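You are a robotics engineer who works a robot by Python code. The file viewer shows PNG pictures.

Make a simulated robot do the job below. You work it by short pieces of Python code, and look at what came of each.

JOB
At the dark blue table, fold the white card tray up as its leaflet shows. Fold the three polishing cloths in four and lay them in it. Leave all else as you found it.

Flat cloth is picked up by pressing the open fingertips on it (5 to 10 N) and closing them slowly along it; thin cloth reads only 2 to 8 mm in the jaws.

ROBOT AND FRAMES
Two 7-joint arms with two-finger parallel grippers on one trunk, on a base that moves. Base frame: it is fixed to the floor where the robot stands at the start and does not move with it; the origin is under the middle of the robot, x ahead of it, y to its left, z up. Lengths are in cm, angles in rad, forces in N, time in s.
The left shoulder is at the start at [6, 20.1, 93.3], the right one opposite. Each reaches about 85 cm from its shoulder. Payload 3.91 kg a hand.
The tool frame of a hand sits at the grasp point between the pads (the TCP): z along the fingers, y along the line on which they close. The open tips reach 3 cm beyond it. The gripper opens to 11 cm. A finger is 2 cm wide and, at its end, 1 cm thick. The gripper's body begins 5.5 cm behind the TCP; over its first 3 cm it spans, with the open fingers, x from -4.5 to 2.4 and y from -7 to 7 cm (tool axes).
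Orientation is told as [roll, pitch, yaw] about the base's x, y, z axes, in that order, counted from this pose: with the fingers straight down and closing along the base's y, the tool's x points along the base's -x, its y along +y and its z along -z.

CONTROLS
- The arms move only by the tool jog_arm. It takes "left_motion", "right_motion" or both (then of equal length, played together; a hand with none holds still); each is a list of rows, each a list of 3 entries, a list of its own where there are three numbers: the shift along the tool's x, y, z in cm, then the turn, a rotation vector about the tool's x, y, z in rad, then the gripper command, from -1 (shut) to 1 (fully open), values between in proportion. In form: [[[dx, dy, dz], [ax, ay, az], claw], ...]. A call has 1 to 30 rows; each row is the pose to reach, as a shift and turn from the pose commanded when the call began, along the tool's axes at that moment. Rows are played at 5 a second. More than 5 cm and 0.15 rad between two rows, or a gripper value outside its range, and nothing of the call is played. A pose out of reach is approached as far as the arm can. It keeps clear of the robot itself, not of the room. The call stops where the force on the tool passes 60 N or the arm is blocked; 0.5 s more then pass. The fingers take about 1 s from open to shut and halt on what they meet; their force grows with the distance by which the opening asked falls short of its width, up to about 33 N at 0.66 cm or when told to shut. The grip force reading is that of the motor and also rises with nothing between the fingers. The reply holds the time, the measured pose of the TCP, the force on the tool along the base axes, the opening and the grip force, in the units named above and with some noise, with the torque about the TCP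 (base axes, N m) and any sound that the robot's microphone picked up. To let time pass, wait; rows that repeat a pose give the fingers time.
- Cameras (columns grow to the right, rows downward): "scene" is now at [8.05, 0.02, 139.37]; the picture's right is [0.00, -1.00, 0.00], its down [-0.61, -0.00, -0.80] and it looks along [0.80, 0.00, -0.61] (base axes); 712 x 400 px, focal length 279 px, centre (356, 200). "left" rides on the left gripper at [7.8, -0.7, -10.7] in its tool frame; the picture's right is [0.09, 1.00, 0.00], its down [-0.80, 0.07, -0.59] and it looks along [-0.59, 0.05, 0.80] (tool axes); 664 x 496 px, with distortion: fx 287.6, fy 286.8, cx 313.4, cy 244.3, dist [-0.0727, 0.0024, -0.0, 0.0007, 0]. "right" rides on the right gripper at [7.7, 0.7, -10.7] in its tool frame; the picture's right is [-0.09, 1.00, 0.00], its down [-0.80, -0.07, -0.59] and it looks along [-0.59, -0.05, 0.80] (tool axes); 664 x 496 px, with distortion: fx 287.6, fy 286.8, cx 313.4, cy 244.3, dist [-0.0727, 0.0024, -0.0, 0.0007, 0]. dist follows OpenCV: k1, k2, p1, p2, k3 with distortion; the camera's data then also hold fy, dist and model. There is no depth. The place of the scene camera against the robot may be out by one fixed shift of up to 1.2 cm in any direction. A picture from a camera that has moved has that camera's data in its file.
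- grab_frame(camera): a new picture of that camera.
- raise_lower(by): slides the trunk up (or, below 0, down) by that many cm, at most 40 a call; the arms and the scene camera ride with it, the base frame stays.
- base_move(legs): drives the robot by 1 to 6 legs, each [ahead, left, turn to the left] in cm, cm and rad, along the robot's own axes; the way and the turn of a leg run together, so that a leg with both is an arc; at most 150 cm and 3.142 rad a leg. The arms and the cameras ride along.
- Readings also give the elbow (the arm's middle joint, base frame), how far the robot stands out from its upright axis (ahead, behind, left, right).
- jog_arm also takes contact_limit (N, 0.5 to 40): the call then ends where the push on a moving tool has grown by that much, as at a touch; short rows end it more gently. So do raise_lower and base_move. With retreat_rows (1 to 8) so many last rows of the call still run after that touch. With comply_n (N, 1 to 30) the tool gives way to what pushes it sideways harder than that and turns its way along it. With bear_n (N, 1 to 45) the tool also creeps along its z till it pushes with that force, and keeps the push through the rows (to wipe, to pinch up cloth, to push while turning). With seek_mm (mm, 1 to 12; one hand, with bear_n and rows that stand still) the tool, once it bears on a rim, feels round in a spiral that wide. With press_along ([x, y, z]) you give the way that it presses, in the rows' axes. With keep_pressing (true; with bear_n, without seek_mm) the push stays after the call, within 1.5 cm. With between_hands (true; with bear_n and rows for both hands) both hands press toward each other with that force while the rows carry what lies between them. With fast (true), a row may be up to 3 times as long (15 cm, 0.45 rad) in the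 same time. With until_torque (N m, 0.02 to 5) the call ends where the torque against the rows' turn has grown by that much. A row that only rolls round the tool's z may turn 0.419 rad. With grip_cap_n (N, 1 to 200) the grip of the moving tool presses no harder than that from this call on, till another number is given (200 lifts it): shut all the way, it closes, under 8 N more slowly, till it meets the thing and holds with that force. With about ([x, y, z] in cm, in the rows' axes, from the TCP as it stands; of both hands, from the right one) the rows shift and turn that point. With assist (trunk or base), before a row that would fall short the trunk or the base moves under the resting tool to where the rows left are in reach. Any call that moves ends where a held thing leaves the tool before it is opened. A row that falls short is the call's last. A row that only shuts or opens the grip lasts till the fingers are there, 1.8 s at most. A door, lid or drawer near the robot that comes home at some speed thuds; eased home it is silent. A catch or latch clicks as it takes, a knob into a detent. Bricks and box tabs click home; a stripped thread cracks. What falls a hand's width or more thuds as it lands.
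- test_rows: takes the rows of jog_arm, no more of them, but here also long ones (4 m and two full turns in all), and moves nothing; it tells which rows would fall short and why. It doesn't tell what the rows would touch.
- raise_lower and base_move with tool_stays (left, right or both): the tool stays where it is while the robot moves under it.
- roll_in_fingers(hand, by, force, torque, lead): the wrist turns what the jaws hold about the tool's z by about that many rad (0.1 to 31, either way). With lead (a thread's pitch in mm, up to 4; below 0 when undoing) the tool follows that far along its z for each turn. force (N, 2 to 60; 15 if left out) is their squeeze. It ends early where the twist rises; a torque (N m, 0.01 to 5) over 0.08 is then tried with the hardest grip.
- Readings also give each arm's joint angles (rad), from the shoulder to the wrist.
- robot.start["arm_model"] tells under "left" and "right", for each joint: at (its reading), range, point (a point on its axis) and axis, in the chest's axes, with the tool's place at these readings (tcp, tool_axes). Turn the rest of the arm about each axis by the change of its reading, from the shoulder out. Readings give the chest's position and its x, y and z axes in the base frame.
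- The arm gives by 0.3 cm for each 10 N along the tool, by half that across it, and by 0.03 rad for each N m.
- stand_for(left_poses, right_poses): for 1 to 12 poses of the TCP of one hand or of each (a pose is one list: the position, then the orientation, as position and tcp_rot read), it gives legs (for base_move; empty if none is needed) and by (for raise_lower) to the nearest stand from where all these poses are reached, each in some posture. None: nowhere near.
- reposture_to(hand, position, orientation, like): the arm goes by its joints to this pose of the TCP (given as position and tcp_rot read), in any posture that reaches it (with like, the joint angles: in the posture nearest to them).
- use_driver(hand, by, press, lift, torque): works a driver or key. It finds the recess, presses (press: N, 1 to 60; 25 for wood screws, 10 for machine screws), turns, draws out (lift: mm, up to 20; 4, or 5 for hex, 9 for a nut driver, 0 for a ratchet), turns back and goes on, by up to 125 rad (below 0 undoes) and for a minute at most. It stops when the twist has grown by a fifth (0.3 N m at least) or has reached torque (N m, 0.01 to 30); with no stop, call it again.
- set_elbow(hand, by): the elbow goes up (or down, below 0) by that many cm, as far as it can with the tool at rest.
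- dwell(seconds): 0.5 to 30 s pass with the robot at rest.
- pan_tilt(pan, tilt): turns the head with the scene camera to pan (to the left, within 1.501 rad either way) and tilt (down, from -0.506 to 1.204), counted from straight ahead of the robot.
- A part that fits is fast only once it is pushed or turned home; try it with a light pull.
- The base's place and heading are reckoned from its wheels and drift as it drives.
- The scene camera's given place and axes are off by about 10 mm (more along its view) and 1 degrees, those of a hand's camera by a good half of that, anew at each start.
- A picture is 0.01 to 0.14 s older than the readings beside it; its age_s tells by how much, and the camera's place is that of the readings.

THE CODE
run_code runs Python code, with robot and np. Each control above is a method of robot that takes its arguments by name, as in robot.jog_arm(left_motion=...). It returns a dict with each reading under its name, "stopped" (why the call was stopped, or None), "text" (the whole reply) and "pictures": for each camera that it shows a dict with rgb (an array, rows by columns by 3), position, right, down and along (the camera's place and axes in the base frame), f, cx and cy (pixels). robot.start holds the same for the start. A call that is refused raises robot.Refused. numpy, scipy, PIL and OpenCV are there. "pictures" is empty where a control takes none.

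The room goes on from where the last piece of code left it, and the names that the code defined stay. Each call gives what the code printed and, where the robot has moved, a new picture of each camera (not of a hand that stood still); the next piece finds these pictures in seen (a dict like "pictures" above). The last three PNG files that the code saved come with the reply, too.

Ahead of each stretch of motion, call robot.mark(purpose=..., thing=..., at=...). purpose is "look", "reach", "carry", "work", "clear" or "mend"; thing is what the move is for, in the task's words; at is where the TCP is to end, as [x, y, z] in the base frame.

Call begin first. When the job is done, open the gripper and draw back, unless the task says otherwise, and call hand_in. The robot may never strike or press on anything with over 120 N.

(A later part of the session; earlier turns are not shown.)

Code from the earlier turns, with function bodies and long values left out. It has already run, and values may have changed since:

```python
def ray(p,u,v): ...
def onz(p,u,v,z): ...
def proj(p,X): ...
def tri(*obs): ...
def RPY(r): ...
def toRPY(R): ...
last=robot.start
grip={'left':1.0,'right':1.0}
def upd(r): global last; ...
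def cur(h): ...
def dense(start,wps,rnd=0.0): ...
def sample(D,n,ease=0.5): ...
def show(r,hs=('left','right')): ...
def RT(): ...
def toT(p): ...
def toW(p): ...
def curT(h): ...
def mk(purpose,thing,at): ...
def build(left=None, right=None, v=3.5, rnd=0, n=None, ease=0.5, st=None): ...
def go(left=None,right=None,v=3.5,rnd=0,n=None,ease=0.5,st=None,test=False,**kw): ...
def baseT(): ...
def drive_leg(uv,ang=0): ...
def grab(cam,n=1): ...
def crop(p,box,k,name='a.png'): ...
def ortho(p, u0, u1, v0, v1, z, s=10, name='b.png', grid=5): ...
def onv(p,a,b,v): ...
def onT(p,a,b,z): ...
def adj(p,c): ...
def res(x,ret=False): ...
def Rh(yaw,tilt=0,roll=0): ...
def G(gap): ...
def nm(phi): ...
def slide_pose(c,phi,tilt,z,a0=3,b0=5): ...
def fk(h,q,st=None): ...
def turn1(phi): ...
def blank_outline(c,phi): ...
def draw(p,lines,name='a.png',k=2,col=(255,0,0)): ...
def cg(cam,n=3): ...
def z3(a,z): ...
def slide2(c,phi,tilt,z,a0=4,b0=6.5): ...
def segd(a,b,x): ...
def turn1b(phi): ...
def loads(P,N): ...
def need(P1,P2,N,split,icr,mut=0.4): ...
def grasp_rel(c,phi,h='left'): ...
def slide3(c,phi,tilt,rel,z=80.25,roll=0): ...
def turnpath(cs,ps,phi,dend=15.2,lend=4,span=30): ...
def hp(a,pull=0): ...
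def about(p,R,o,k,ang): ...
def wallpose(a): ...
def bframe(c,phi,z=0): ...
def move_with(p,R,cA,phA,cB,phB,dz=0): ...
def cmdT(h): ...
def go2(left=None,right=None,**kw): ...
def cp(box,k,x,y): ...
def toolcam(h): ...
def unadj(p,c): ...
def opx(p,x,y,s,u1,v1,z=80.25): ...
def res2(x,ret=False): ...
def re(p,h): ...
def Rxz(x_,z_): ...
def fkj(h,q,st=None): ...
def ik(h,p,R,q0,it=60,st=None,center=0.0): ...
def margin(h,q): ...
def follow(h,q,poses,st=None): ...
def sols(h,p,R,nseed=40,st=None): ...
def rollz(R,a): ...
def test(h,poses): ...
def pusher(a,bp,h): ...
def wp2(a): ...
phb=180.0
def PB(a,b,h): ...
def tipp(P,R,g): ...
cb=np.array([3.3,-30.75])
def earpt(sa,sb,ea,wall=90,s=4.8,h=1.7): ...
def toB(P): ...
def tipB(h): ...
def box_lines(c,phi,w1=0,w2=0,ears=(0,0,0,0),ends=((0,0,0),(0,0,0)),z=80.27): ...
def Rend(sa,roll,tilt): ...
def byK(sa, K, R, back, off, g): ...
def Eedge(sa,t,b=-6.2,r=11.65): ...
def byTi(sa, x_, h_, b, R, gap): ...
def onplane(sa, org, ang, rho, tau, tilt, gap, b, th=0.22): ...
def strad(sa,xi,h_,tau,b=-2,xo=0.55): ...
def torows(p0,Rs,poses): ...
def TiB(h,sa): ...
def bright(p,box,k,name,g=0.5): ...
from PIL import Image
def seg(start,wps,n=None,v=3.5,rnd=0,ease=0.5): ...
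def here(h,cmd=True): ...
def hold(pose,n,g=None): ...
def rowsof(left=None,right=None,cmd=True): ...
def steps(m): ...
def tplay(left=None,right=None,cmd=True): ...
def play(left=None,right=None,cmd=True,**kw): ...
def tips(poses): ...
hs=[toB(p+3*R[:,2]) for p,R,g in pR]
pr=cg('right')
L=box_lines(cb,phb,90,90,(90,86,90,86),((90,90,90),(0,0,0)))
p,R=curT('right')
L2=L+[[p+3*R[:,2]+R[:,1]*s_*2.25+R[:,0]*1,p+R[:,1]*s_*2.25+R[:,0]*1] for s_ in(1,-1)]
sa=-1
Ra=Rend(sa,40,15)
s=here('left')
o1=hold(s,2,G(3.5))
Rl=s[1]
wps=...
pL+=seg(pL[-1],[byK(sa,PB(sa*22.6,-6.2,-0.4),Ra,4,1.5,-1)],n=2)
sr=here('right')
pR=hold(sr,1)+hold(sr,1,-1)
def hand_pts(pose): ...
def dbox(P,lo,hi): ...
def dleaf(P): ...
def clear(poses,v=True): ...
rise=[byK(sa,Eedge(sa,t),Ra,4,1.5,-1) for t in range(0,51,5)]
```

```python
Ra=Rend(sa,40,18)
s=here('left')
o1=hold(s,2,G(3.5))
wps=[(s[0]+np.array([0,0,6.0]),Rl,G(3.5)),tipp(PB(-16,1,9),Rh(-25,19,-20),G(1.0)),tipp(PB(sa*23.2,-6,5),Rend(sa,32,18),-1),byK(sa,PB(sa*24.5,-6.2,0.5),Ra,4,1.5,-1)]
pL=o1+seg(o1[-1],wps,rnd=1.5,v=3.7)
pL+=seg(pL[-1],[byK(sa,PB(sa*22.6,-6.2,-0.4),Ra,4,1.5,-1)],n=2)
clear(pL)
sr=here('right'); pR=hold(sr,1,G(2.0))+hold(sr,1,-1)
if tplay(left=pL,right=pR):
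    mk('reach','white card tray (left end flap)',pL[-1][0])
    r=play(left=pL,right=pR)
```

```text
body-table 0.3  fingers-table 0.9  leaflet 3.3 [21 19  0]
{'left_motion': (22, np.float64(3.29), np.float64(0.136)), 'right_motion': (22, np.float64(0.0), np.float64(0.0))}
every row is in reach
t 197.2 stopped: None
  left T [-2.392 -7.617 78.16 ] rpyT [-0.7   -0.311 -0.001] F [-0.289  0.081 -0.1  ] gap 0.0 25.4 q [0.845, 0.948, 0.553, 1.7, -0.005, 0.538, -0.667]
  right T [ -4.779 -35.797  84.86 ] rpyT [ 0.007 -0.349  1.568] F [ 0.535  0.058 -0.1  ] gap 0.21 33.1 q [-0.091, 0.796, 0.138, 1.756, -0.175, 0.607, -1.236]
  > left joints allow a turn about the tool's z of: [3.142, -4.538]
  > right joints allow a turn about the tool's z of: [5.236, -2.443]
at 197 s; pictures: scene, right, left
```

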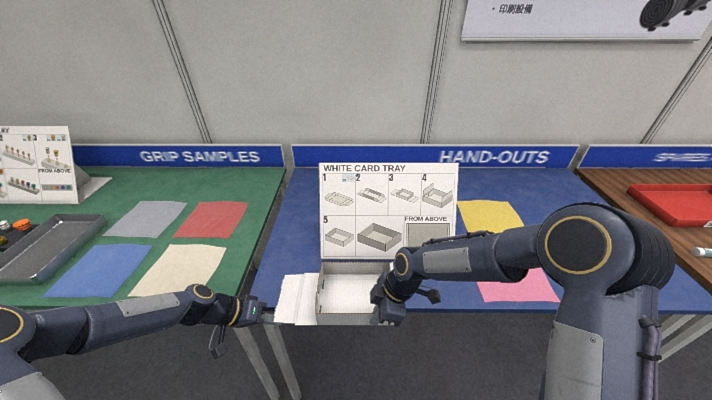

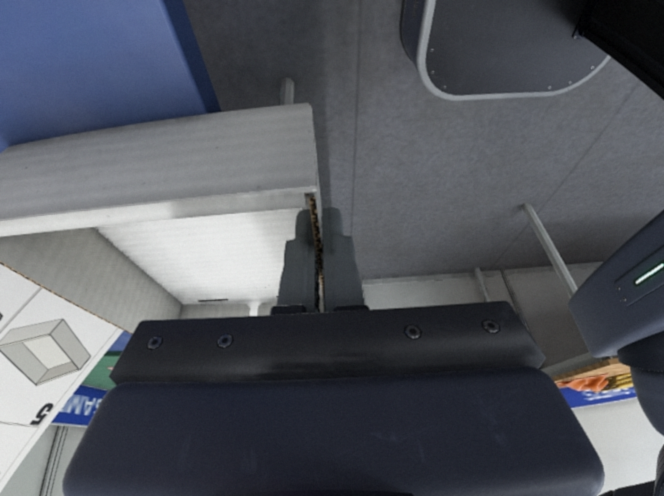

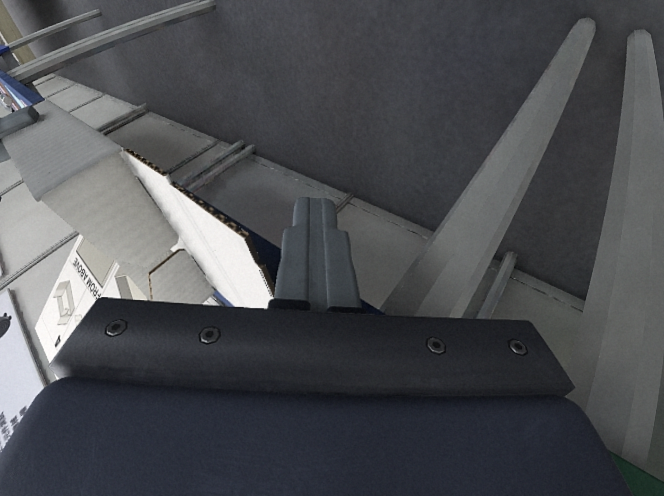

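```python
pr=cg('right');pl=cg('left')
L=box_lines(cb,phb,90,90,(90,86,90,86),((90,90,90),(0,0,0)))
draw(pl,L,'b.png',2)
rise=[byK(sa,Eedge(sa,t),Rend(sa,40,18-3*t/50),4,1.5,-1) for t in range(0,51,5)]
pL=seg(here('left'),rise,v=0.9,rnd=0.3,ease=0.3)
clear(pL)
if tplay(left=pL):
    mk('work','white card tray (raise the left end wall)',pL[-1][0])
    r=play(left=pL,contact_limit=10)
```

```text
body-table 0.2  fingers-table 0.8  leaflet 18.9 [ 1  2 11]
{'left_motion': (12, np.float64(1.06), np.float64(0.005))}
every row is in reach
t 202.0 stopped: None
  left T [ -2.497 -12.552  87.41 ] rpyT [-0.693 -0.269  0.001] F [ 0.67   0.539 -2.   ] gap 0.0 25.2 q [0.688, 0.719, 0.567, 1.801, 0.063, 0.59, -0.452]
  > left joints allow a turn about the tool's z of: [3.491, -4.189]
at 202 s; pictures: scene, left, b.png
```

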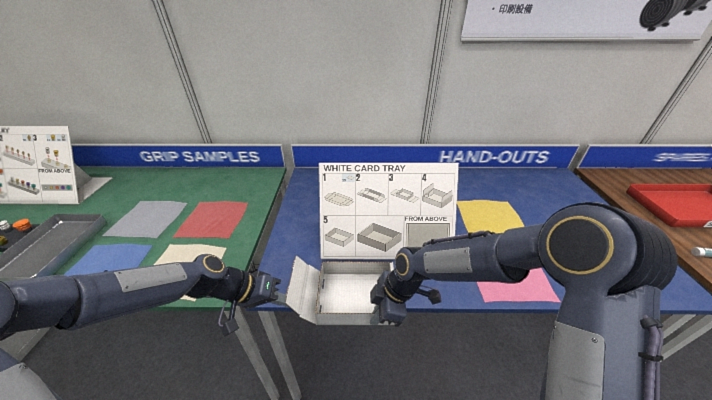

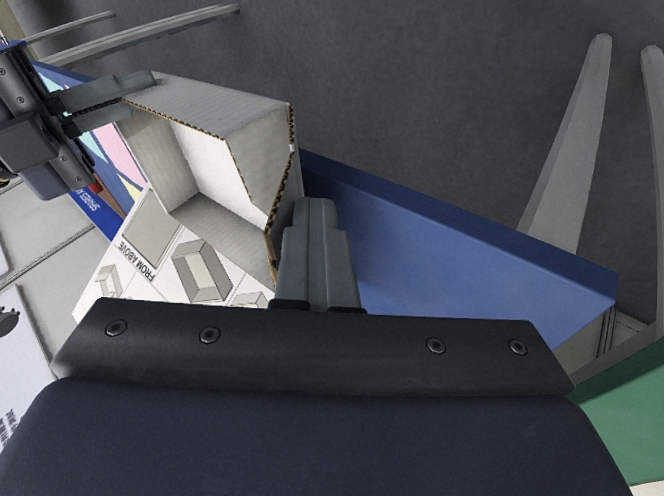

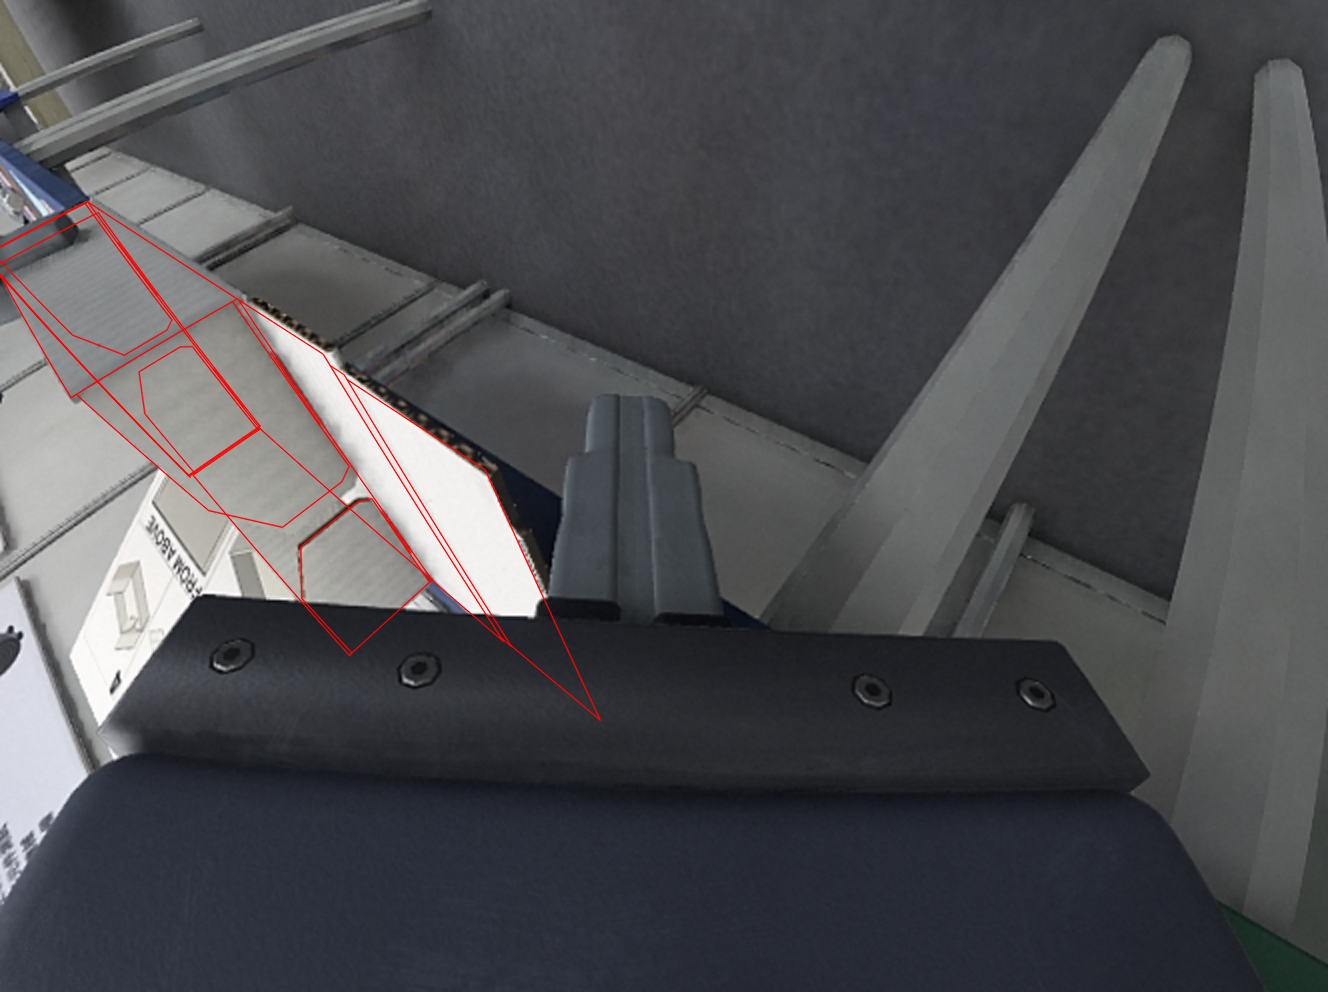

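```python
w1=[onplane(sa,(0,0),t,r_,40,tilt,gap,b) for t,r_,tilt,gap,b in((56,7.7,14,0.6,-5.2),(64,7.7,12,1.8,-4.6),(72,7.8,10,3,-4),(80,8.1,8,4.2,-3.4),(88,8.6,6,5,-2.8))]
w2=[onplane(sa,(0,5.25),ang,3.9,tau,tilt,5,b) for ang,tau,tilt,b in((98,39,5,-2.5),(110,37,4,-2.5),(122,35,3,-2.5),(135,32,2,-2.5),(147,29,1,-2.2),(158,26,0,-2),(169,23,0,-2),(180,20,0,-2))]
pL=seg(here('left'),w1+w2,v=1.0,rnd=0.3,ease=0.3)
clear(pL)
def hh(a,b):
    A,_=hand_pts(a);B,_=hand_pts(b);return np.linalg.norm(A[:,None]-B[None],axis=2).min()
print('hand-hand',min(hh(x,here('right')) for x in pL))
if len(pL)<=30 and tplay(left=pL):
    mk('work','white card tray (fold the left end wall up and its inner wall over)',pL[-1][0])
    r=play(left=pL,contact_limit=12)
    print(TiB('left',sa))
    pl=cg('left');draw(pl,box_lines(cb,phb,90,90,(90,90,90,90),((90,90,90),(90,45,45))),'b.png',2)
```

```text
body-table 8.0  fingers-table 3.6  leaflet 15.0 [ 0 16 16]
hand-hand 8.548795723253061
{'left_motion': (17, np.float64(1.14), np.float64(0.037))}
every row is in reach
t 207.4 stopped: None
  left T [  1.317 -21.148  87.89 ] rpyT [-0.354  0.004 -0.002] F [-0.609  0.793  2.6  ] gap 5.02 0.4 q [0.035, 0.806, 0.197, 1.518, -0.185, 0.838, 0.222]
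  > left joints allow a turn about the tool's z of: [3.84, -3.491]
(array([-3.943, -1.998,  5.676]), array([ 0.766, -1.995,  3.936]))
at 208 s; pictures: scene, left, b.png
```

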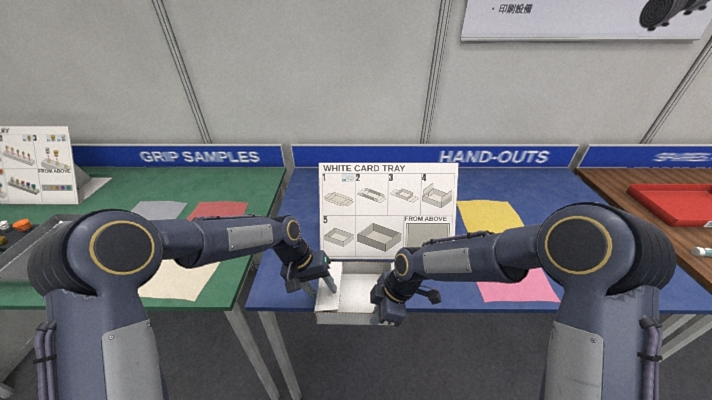

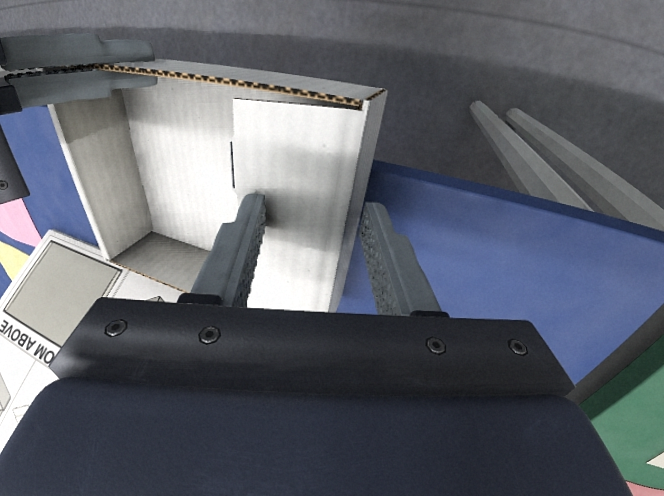

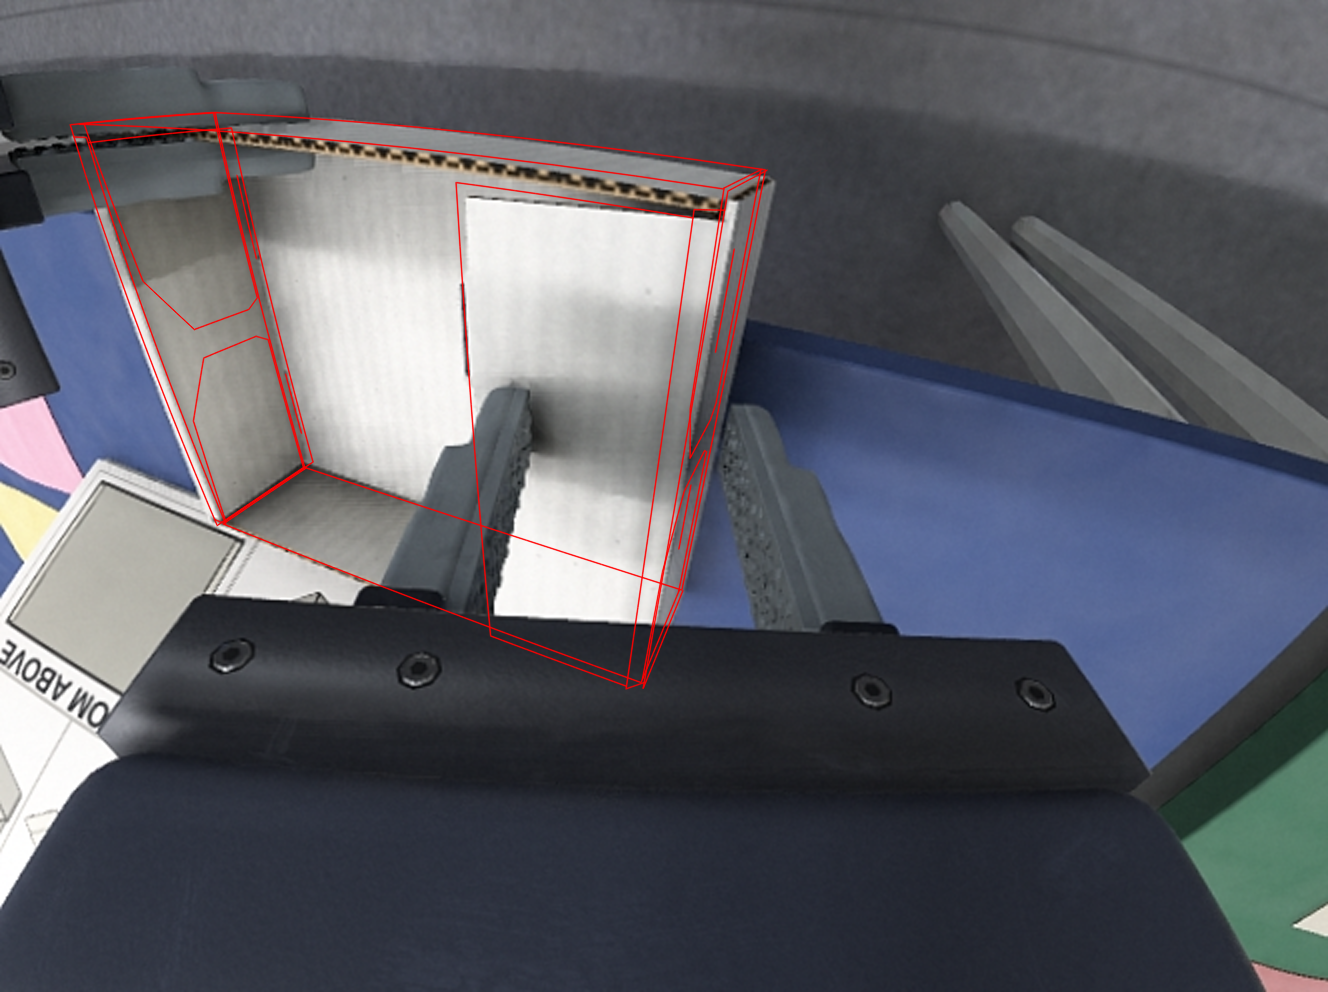

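```python
pr=cg('right',5)
im=draw(pr,box_lines(cb+np.array([0.1,0]),phb,90,90,(90,90,90,90),((90,90,90),(90,45,45))),None,4)
Image.fromarray(im).crop((400,800,1500,1400)).save('a.png')
crop(pr,(100,200,375,350),5,'b.png')
ps=cg('scene',5);crop(ps,(290,240,420,340),10,'c.png')
print(last['right_wrist_force'])
```

```text
[1.4, -1.9, 1.9]
at 208 s; pictures: a.png, b.png, c.png
```

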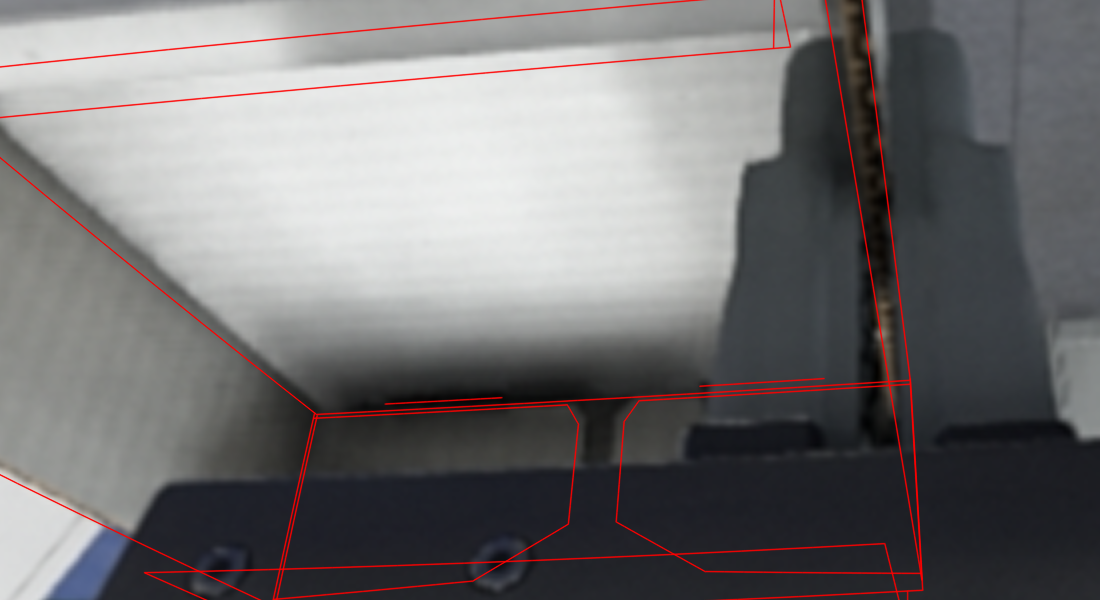

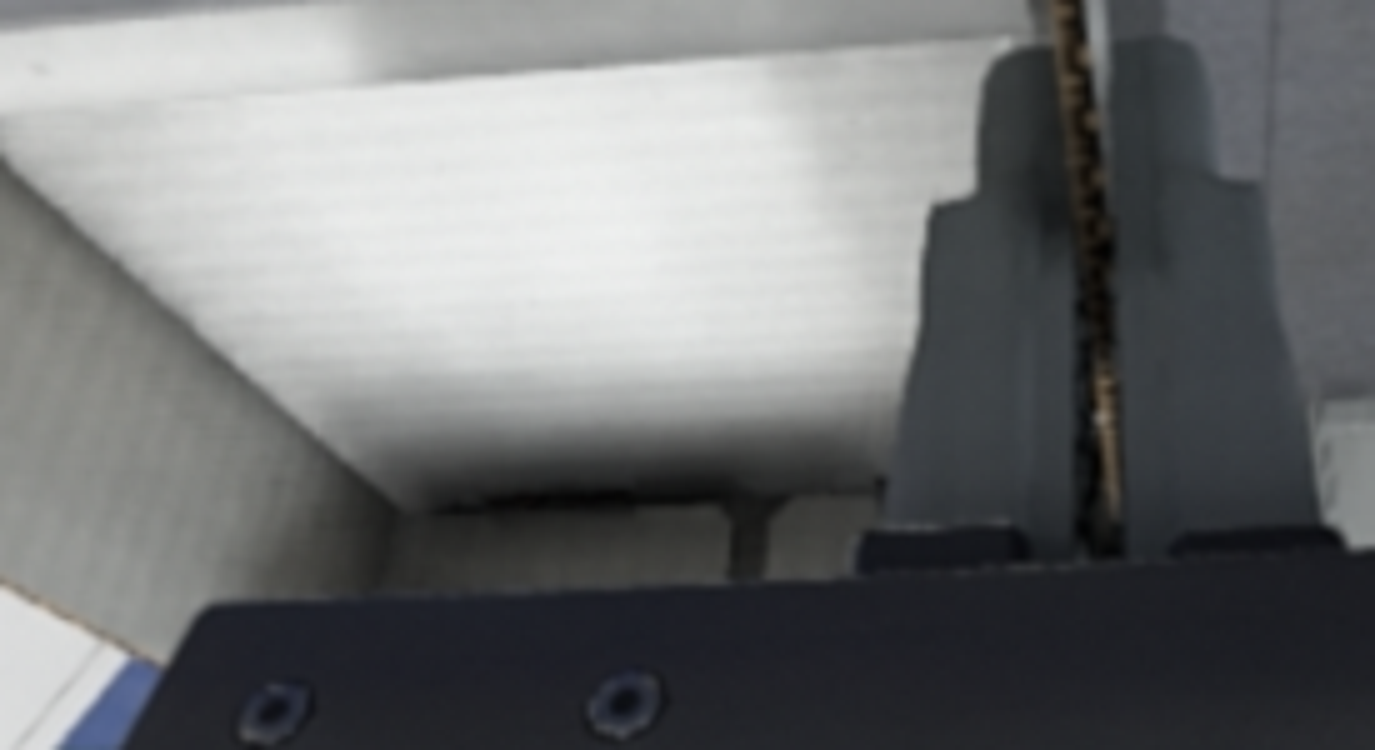

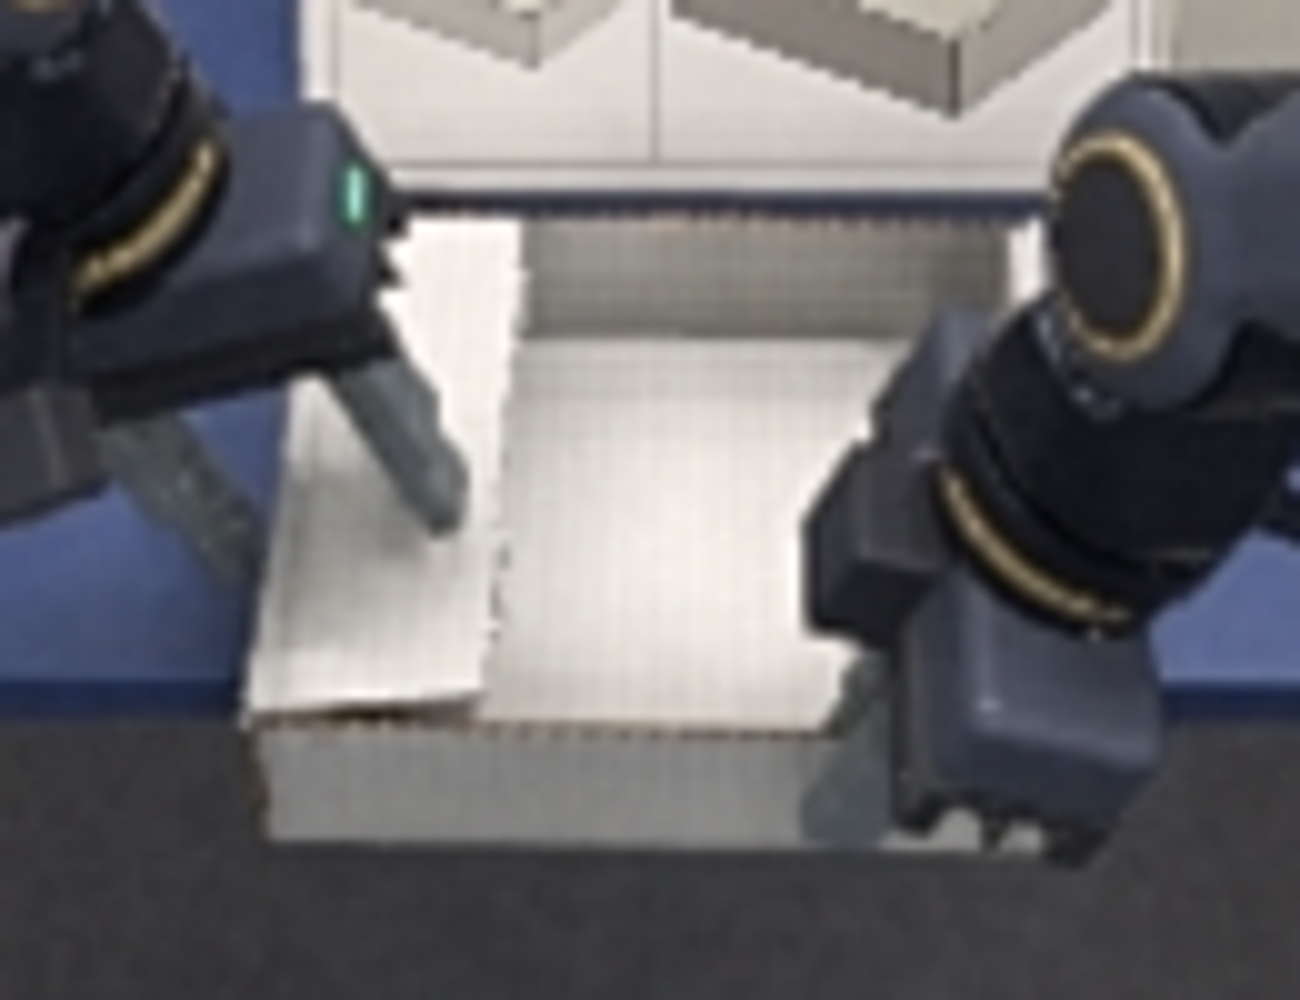

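```python
w=[strad(sa,xi,h_,tau,-2,xo) for xi,h_,tau,xo in((-3.9,4.7,14,.7),(-3.75,3.7,7,.6),(-3.4,2.7,2,.5),(-3.0,2.0,0,.45),(-2.55,0.9,0,.5))]
pL=seg(here('left'),w,v=1.0,rnd=0.3,ease=0.3)
clear(pL);print('hand-hand',min(hh(x,here('right')) for x in pL))
if tplay(left=pL):
    mk('work','white card tray (roll the left inner wall down)',pL[-1][0])
    r=play(left=pL,contact_limit=15)
    print(TiB('left',sa),last['right_wrist_force'])
    pl=cg('left');crop(pl,(150,50,480,330),4,'b.png')
    pr=cg('right',5);crop(pr,(100,200,375,350),5,'a.png')
```

```text
body-table 9.6  fingers-table 1.1  leaflet 14.4 [11 11 11]
hand-hand 4.75089591446738
{'left_motion': (12, np.float64(0.83), np.float64(0.038))}
every row is in reach
t 210.6 stopped: None
  left T [  1.348 -21.666  84.24 ] rpyT [ 0.    -0.002 -0.002] F [ 0.609 -0.793  3.2  ] gap 2.94 1.4 q [-0.253, 0.918, -0.042, 1.478, -0.41, 0.866, 0.506]
  > left joints allow a turn about the tool's z of: [3.84, -3.491]
(array([-2.536, -1.949,  0.97 ]), array([ 0.404, -1.943,  0.97 ])) [0.2, -0.9, 2.5]
at 211 s; pictures: scene, left, b.png, a.png
```

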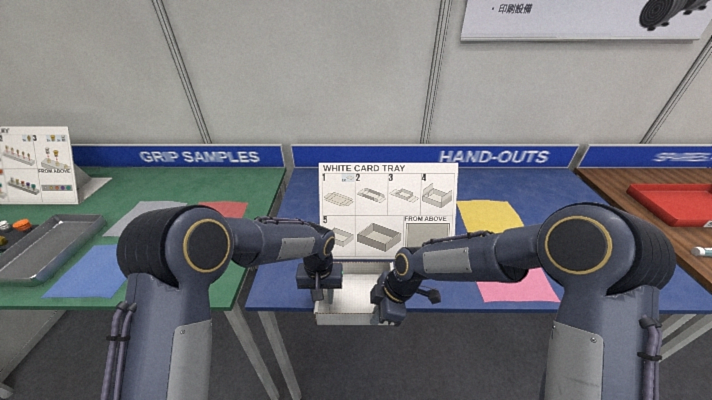

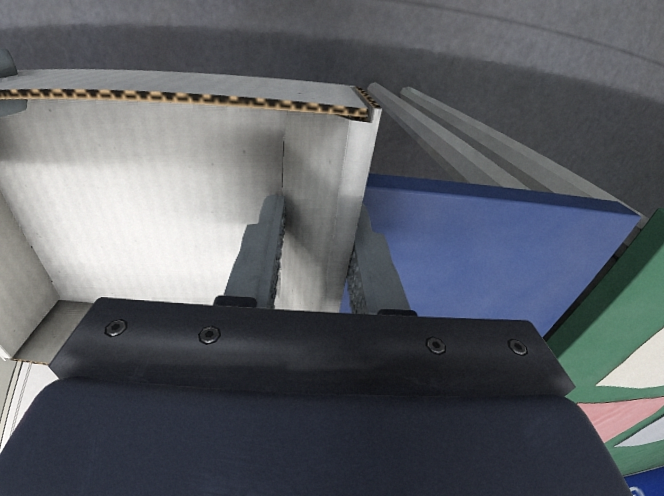

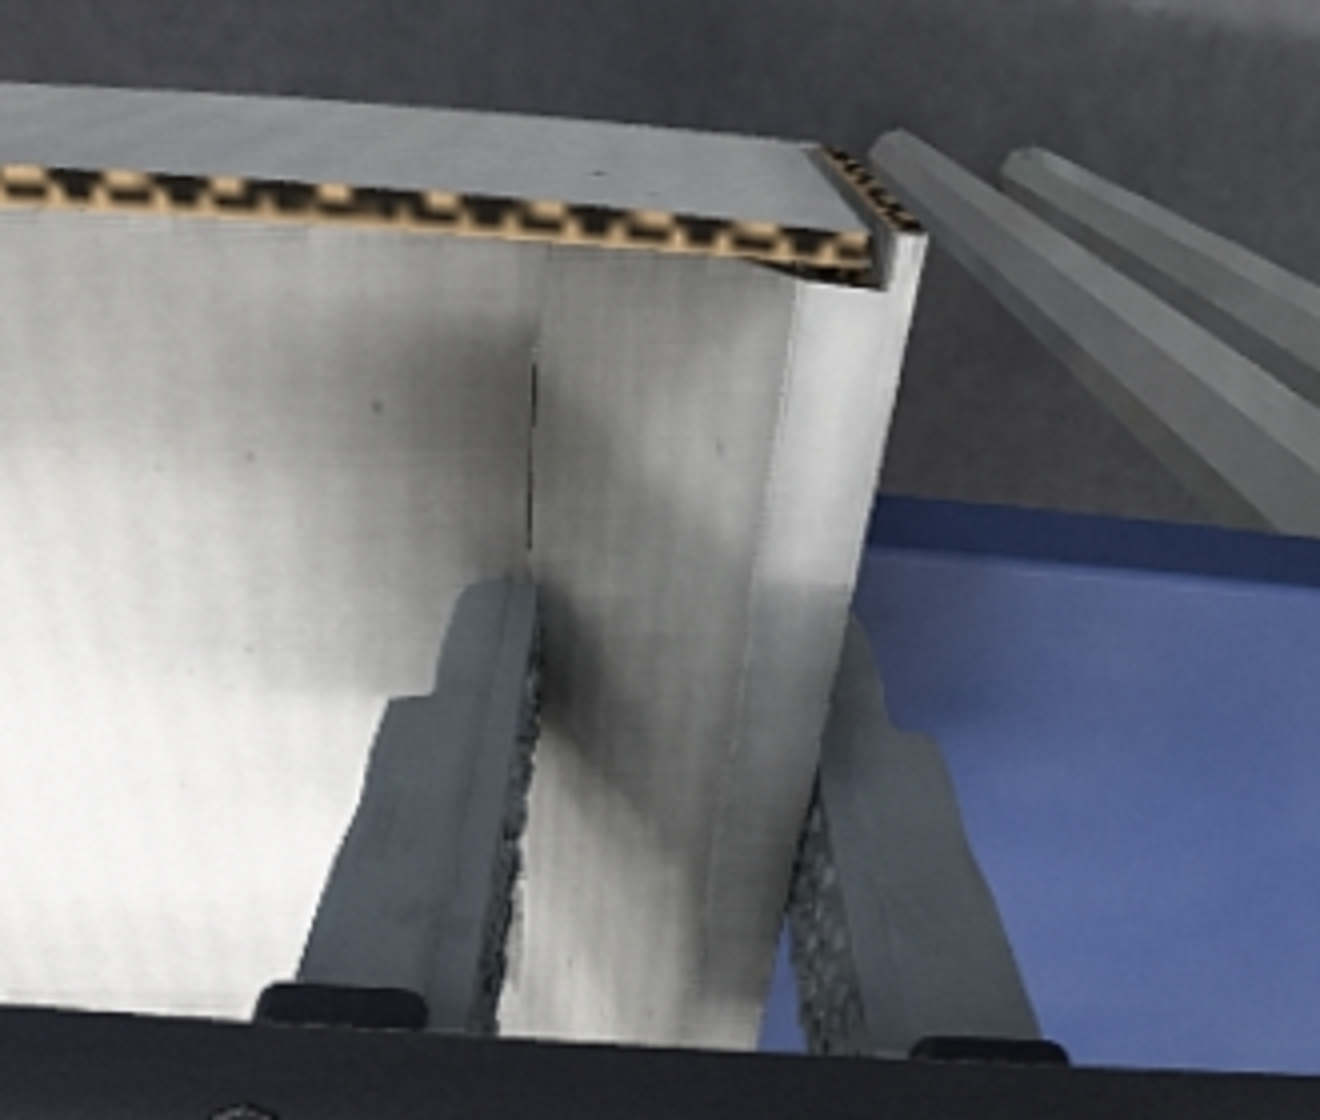

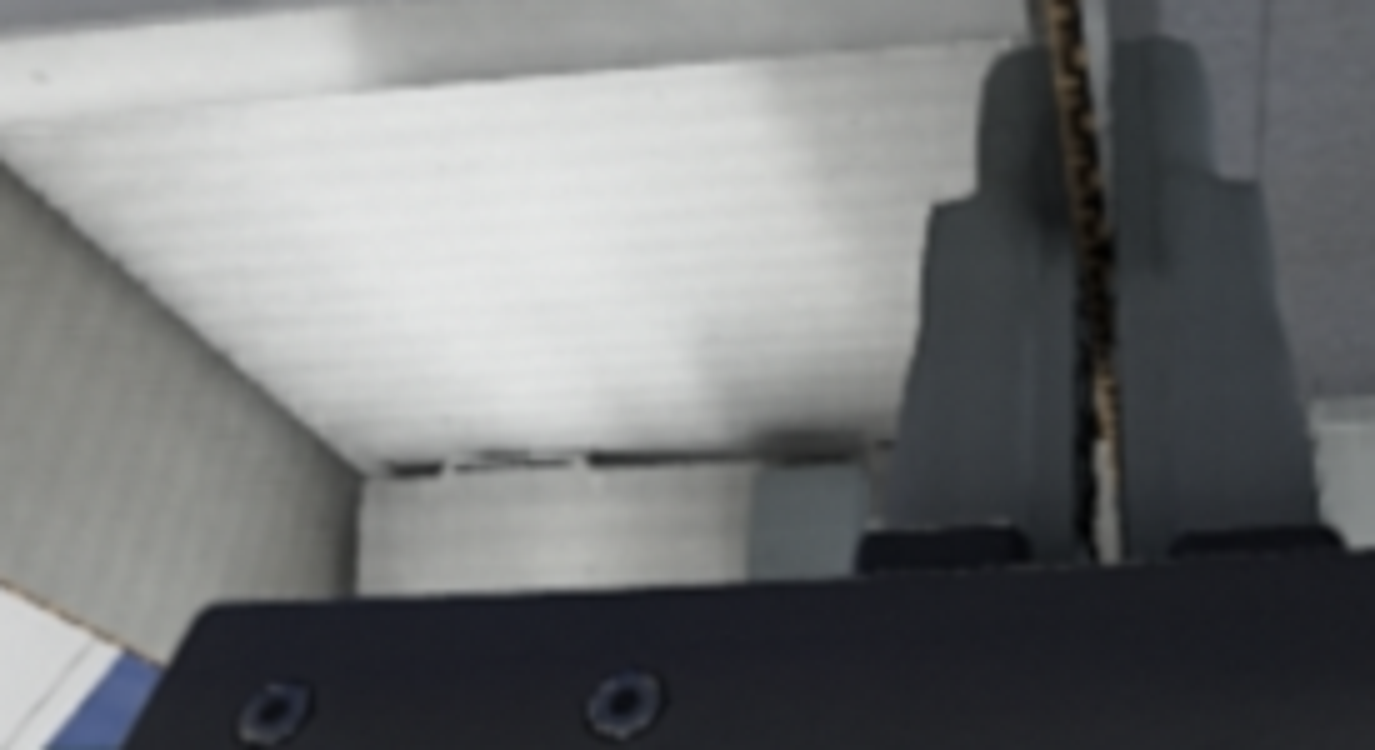

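```python
w=[strad(sa,xi,h_,0,-2,0.3) for xi,h_ in((-2.3,1.0),(-1.9,1.05),(-1.5,1.1),(-1.1,1.15),(-0.8,1.2))]
pL=[w[0],w[1],w[1],w[2],w[2],w[3],w[3],w[4],w[4],(w[4][0],w[4][1],G(0.3))]
mk('work','white card tray (press the left inner wall out against the ears)',pL[-1][0])
r=play(left=pL)
print(TiB('left',sa),last['right_wrist_force'])
pl=cg('left');crop(pl,(150,50,480,330),4,'b.png')
pr=cg('right',5);crop(pr,(100,200,375,350),5,'a.png')
```

```text
t 213.0 stopped: stopped in row 9 (left hand): the held thing left the tool; the commanded pose is now the measured one
  left T [  1.297 -20.738  84.31 ] rpyT [0.004 0.002 0.001] F [ 1.337  1.807 -1.2  ] gap 0.92 6.0 q [-0.241, 0.908, -0.045, 1.487, -0.41, 0.866, 0.496]
  > left joints allow a turn about the tool's z of: [3.84, -3.491]
  > stopped in row 9 (left hand): the held thing left the tool; the commanded pose is now the measured one
(array([-0.586, -2.009,  1.038]), array([ 0.334, -2.01 ,  1.042])) [0.3, -2.5, 1.0]
at 213 s; pictures: scene, left, b.png, a.png
```

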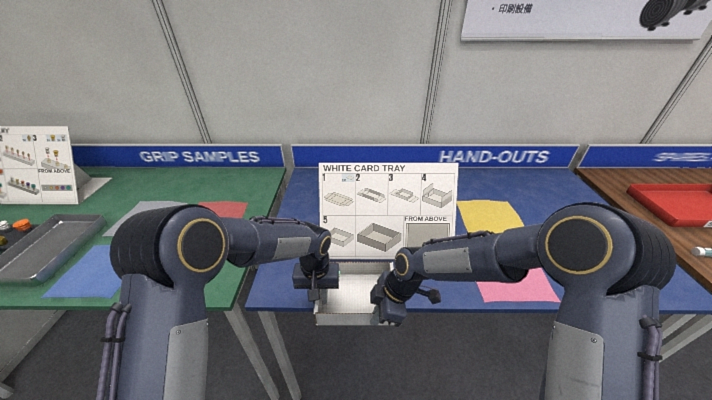

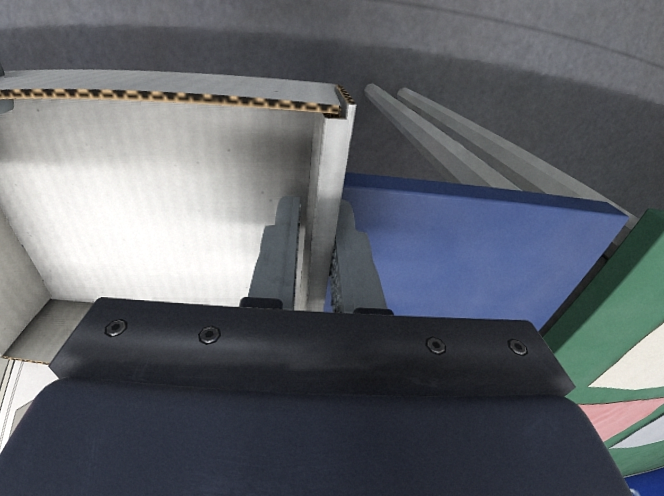

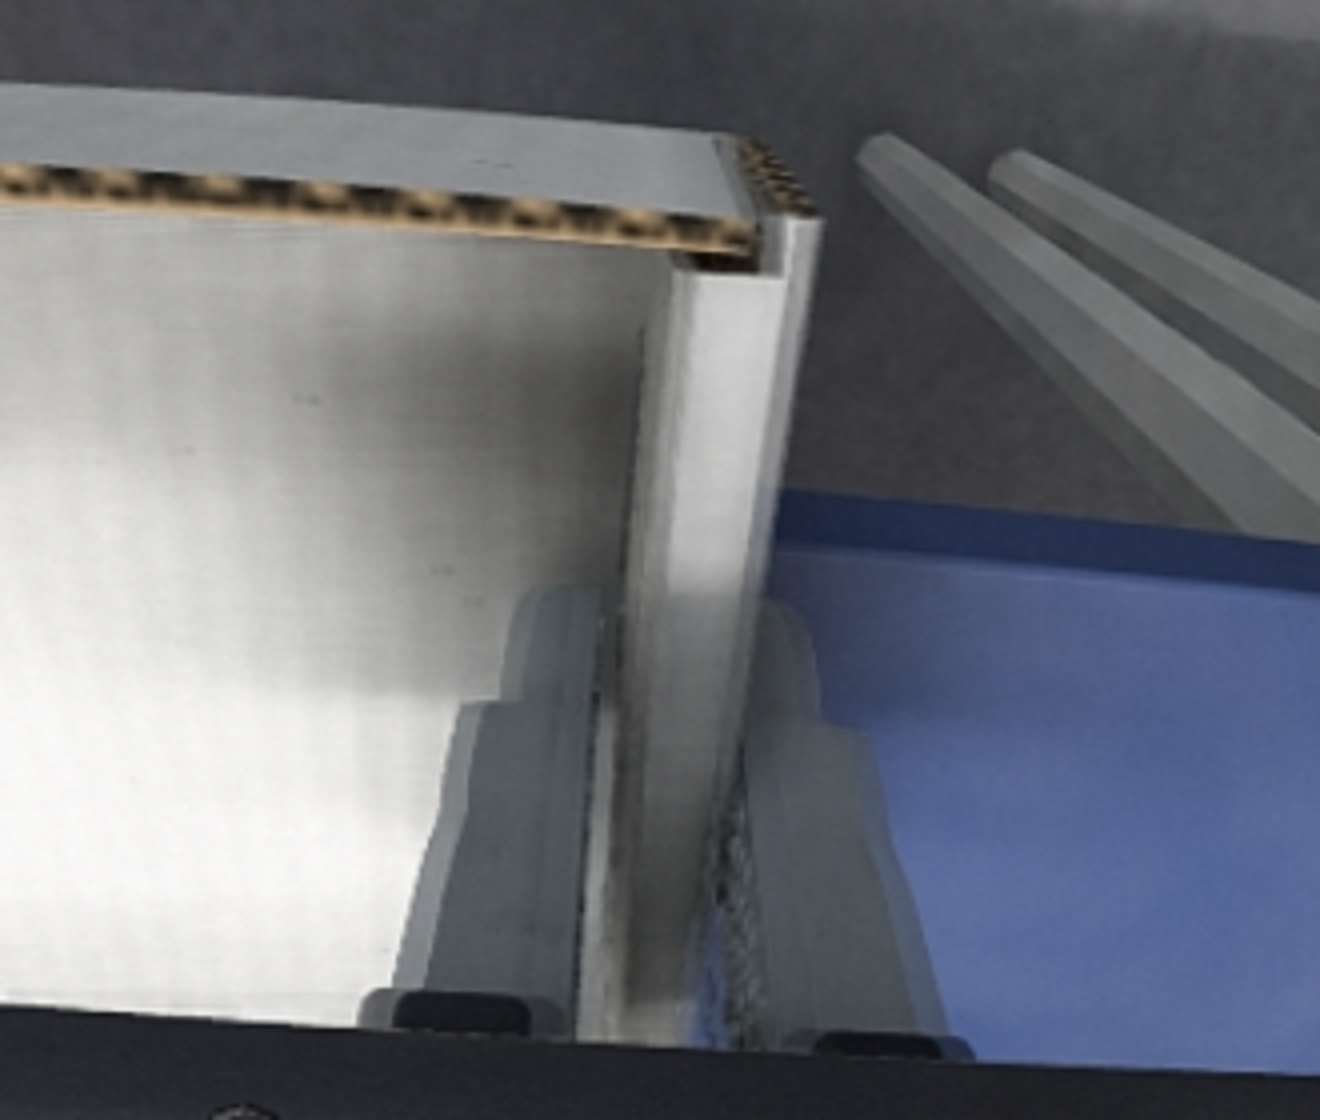

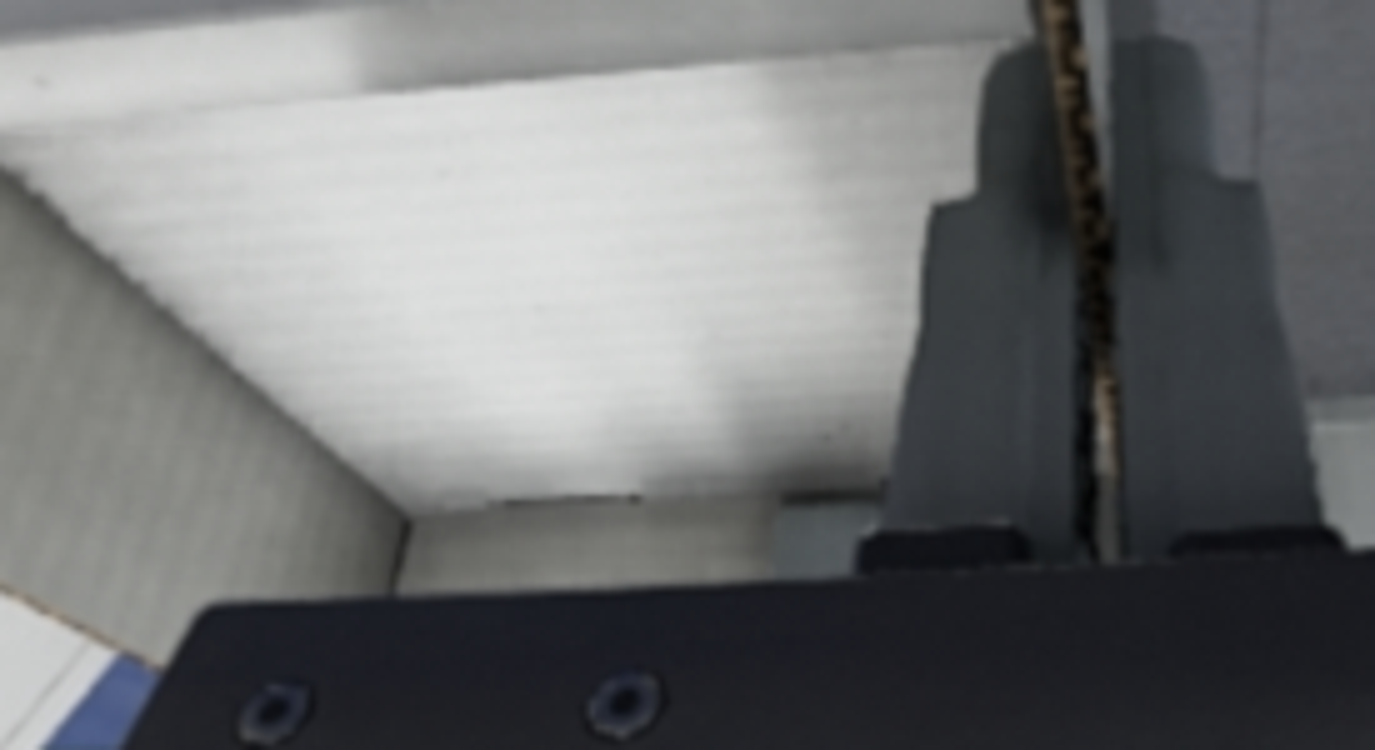

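```python
grip['left']=G(0.92)
s=here('left',False);R0=Rh(0,0,0)
pL=hold(s,2,G(2.6))
pL+=seg(pL[-1],[tipp(PB(-9.9,-1.2,6.9),R0,G(2.6))],n=3,ease=0.2)
pL+=seg(pL[-1],[tipp(PB(-9.4,0.5,7.0),R0,-1)],n=2,ease=0)
pL+=seg(pL[-1],[tipp(PB(-9.3,0.5,5.9),R0,-1)],n=2,ease=0)
clear(pL);print('hand-hand',min(hh(x,here('right')) for x in pL))
mk('work','white card tray (press the top of the left end wall down)',pL[-1][0])
r=play(left=pL,cmd=False)
print(tipB('left'))
if r['stopped'] is None and r['left_finger_gap']<0.2:
    r=upd(robot.jog_arm(left_motion=[[[0,0,0],[0,0,0],-1]]*3,bear_n=15));show(r,['left']);print(tipB('left'))
```

```text
body-table 9.7  fingers-table 1.2  leaflet 13.4 [0 0 8]
hand-hand 5.86800648832938
t 215.9 stopped: None
  left T [  3.817 -21.454  89.11 ] rpyT [ 0.     0.003 -0.001] F [ 0.578 -0.162 -0.2  ] gap 0.0 23.8 q [-0.258, 0.885, -0.024, 1.346, -0.377, 1.03, 0.454]
  > left joints allow a turn about the tool's z of: [3.84, -3.316]
[-9.296  0.508  5.84 ]
t 216.9 stopped: None
  left T [  3.809 -21.483  88.54 ] rpyT [ 0.    -0.002 -0.001] F [-2.854 -0.551 16.3  ] gap 0.0 23.5 q [-0.255, 0.897, -0.028, 1.347, -0.379, 1.012, 0.456]
  > left joints allow a turn about the tool's z of: [3.84, -3.316]
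  > heard: click, click
[-9.267  0.515  5.27 ]
at 217 s; pictures: scene, left
```

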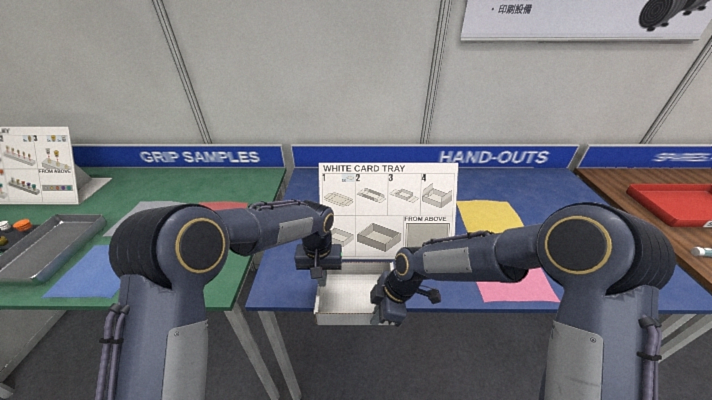

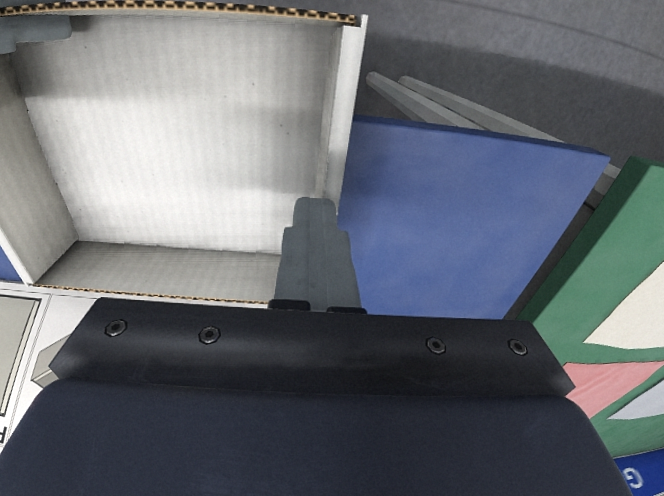

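```python
pl=cg('left',5);pr=cg('right',5)
L=box_lines(cb,phb,90,90,(90,90,90,90),((90,90,90),(90,90,90)))
L+=[[(0.3,0.2,80.07),(0.3,-70,80.07)],[(17,-18.7,80.1),(17,-60.7,80.1)]]
draw(pl,L,'a.png',2);draw(pr,L,'b.png',2)
ps=cg('scene',5);im=draw(ps,L,None,4);Image.fromarray(im).crop((1000,800,2400,1400)).save('c.png')
```

```text
at 217 s; pictures: a.png, b.png, c.png
```

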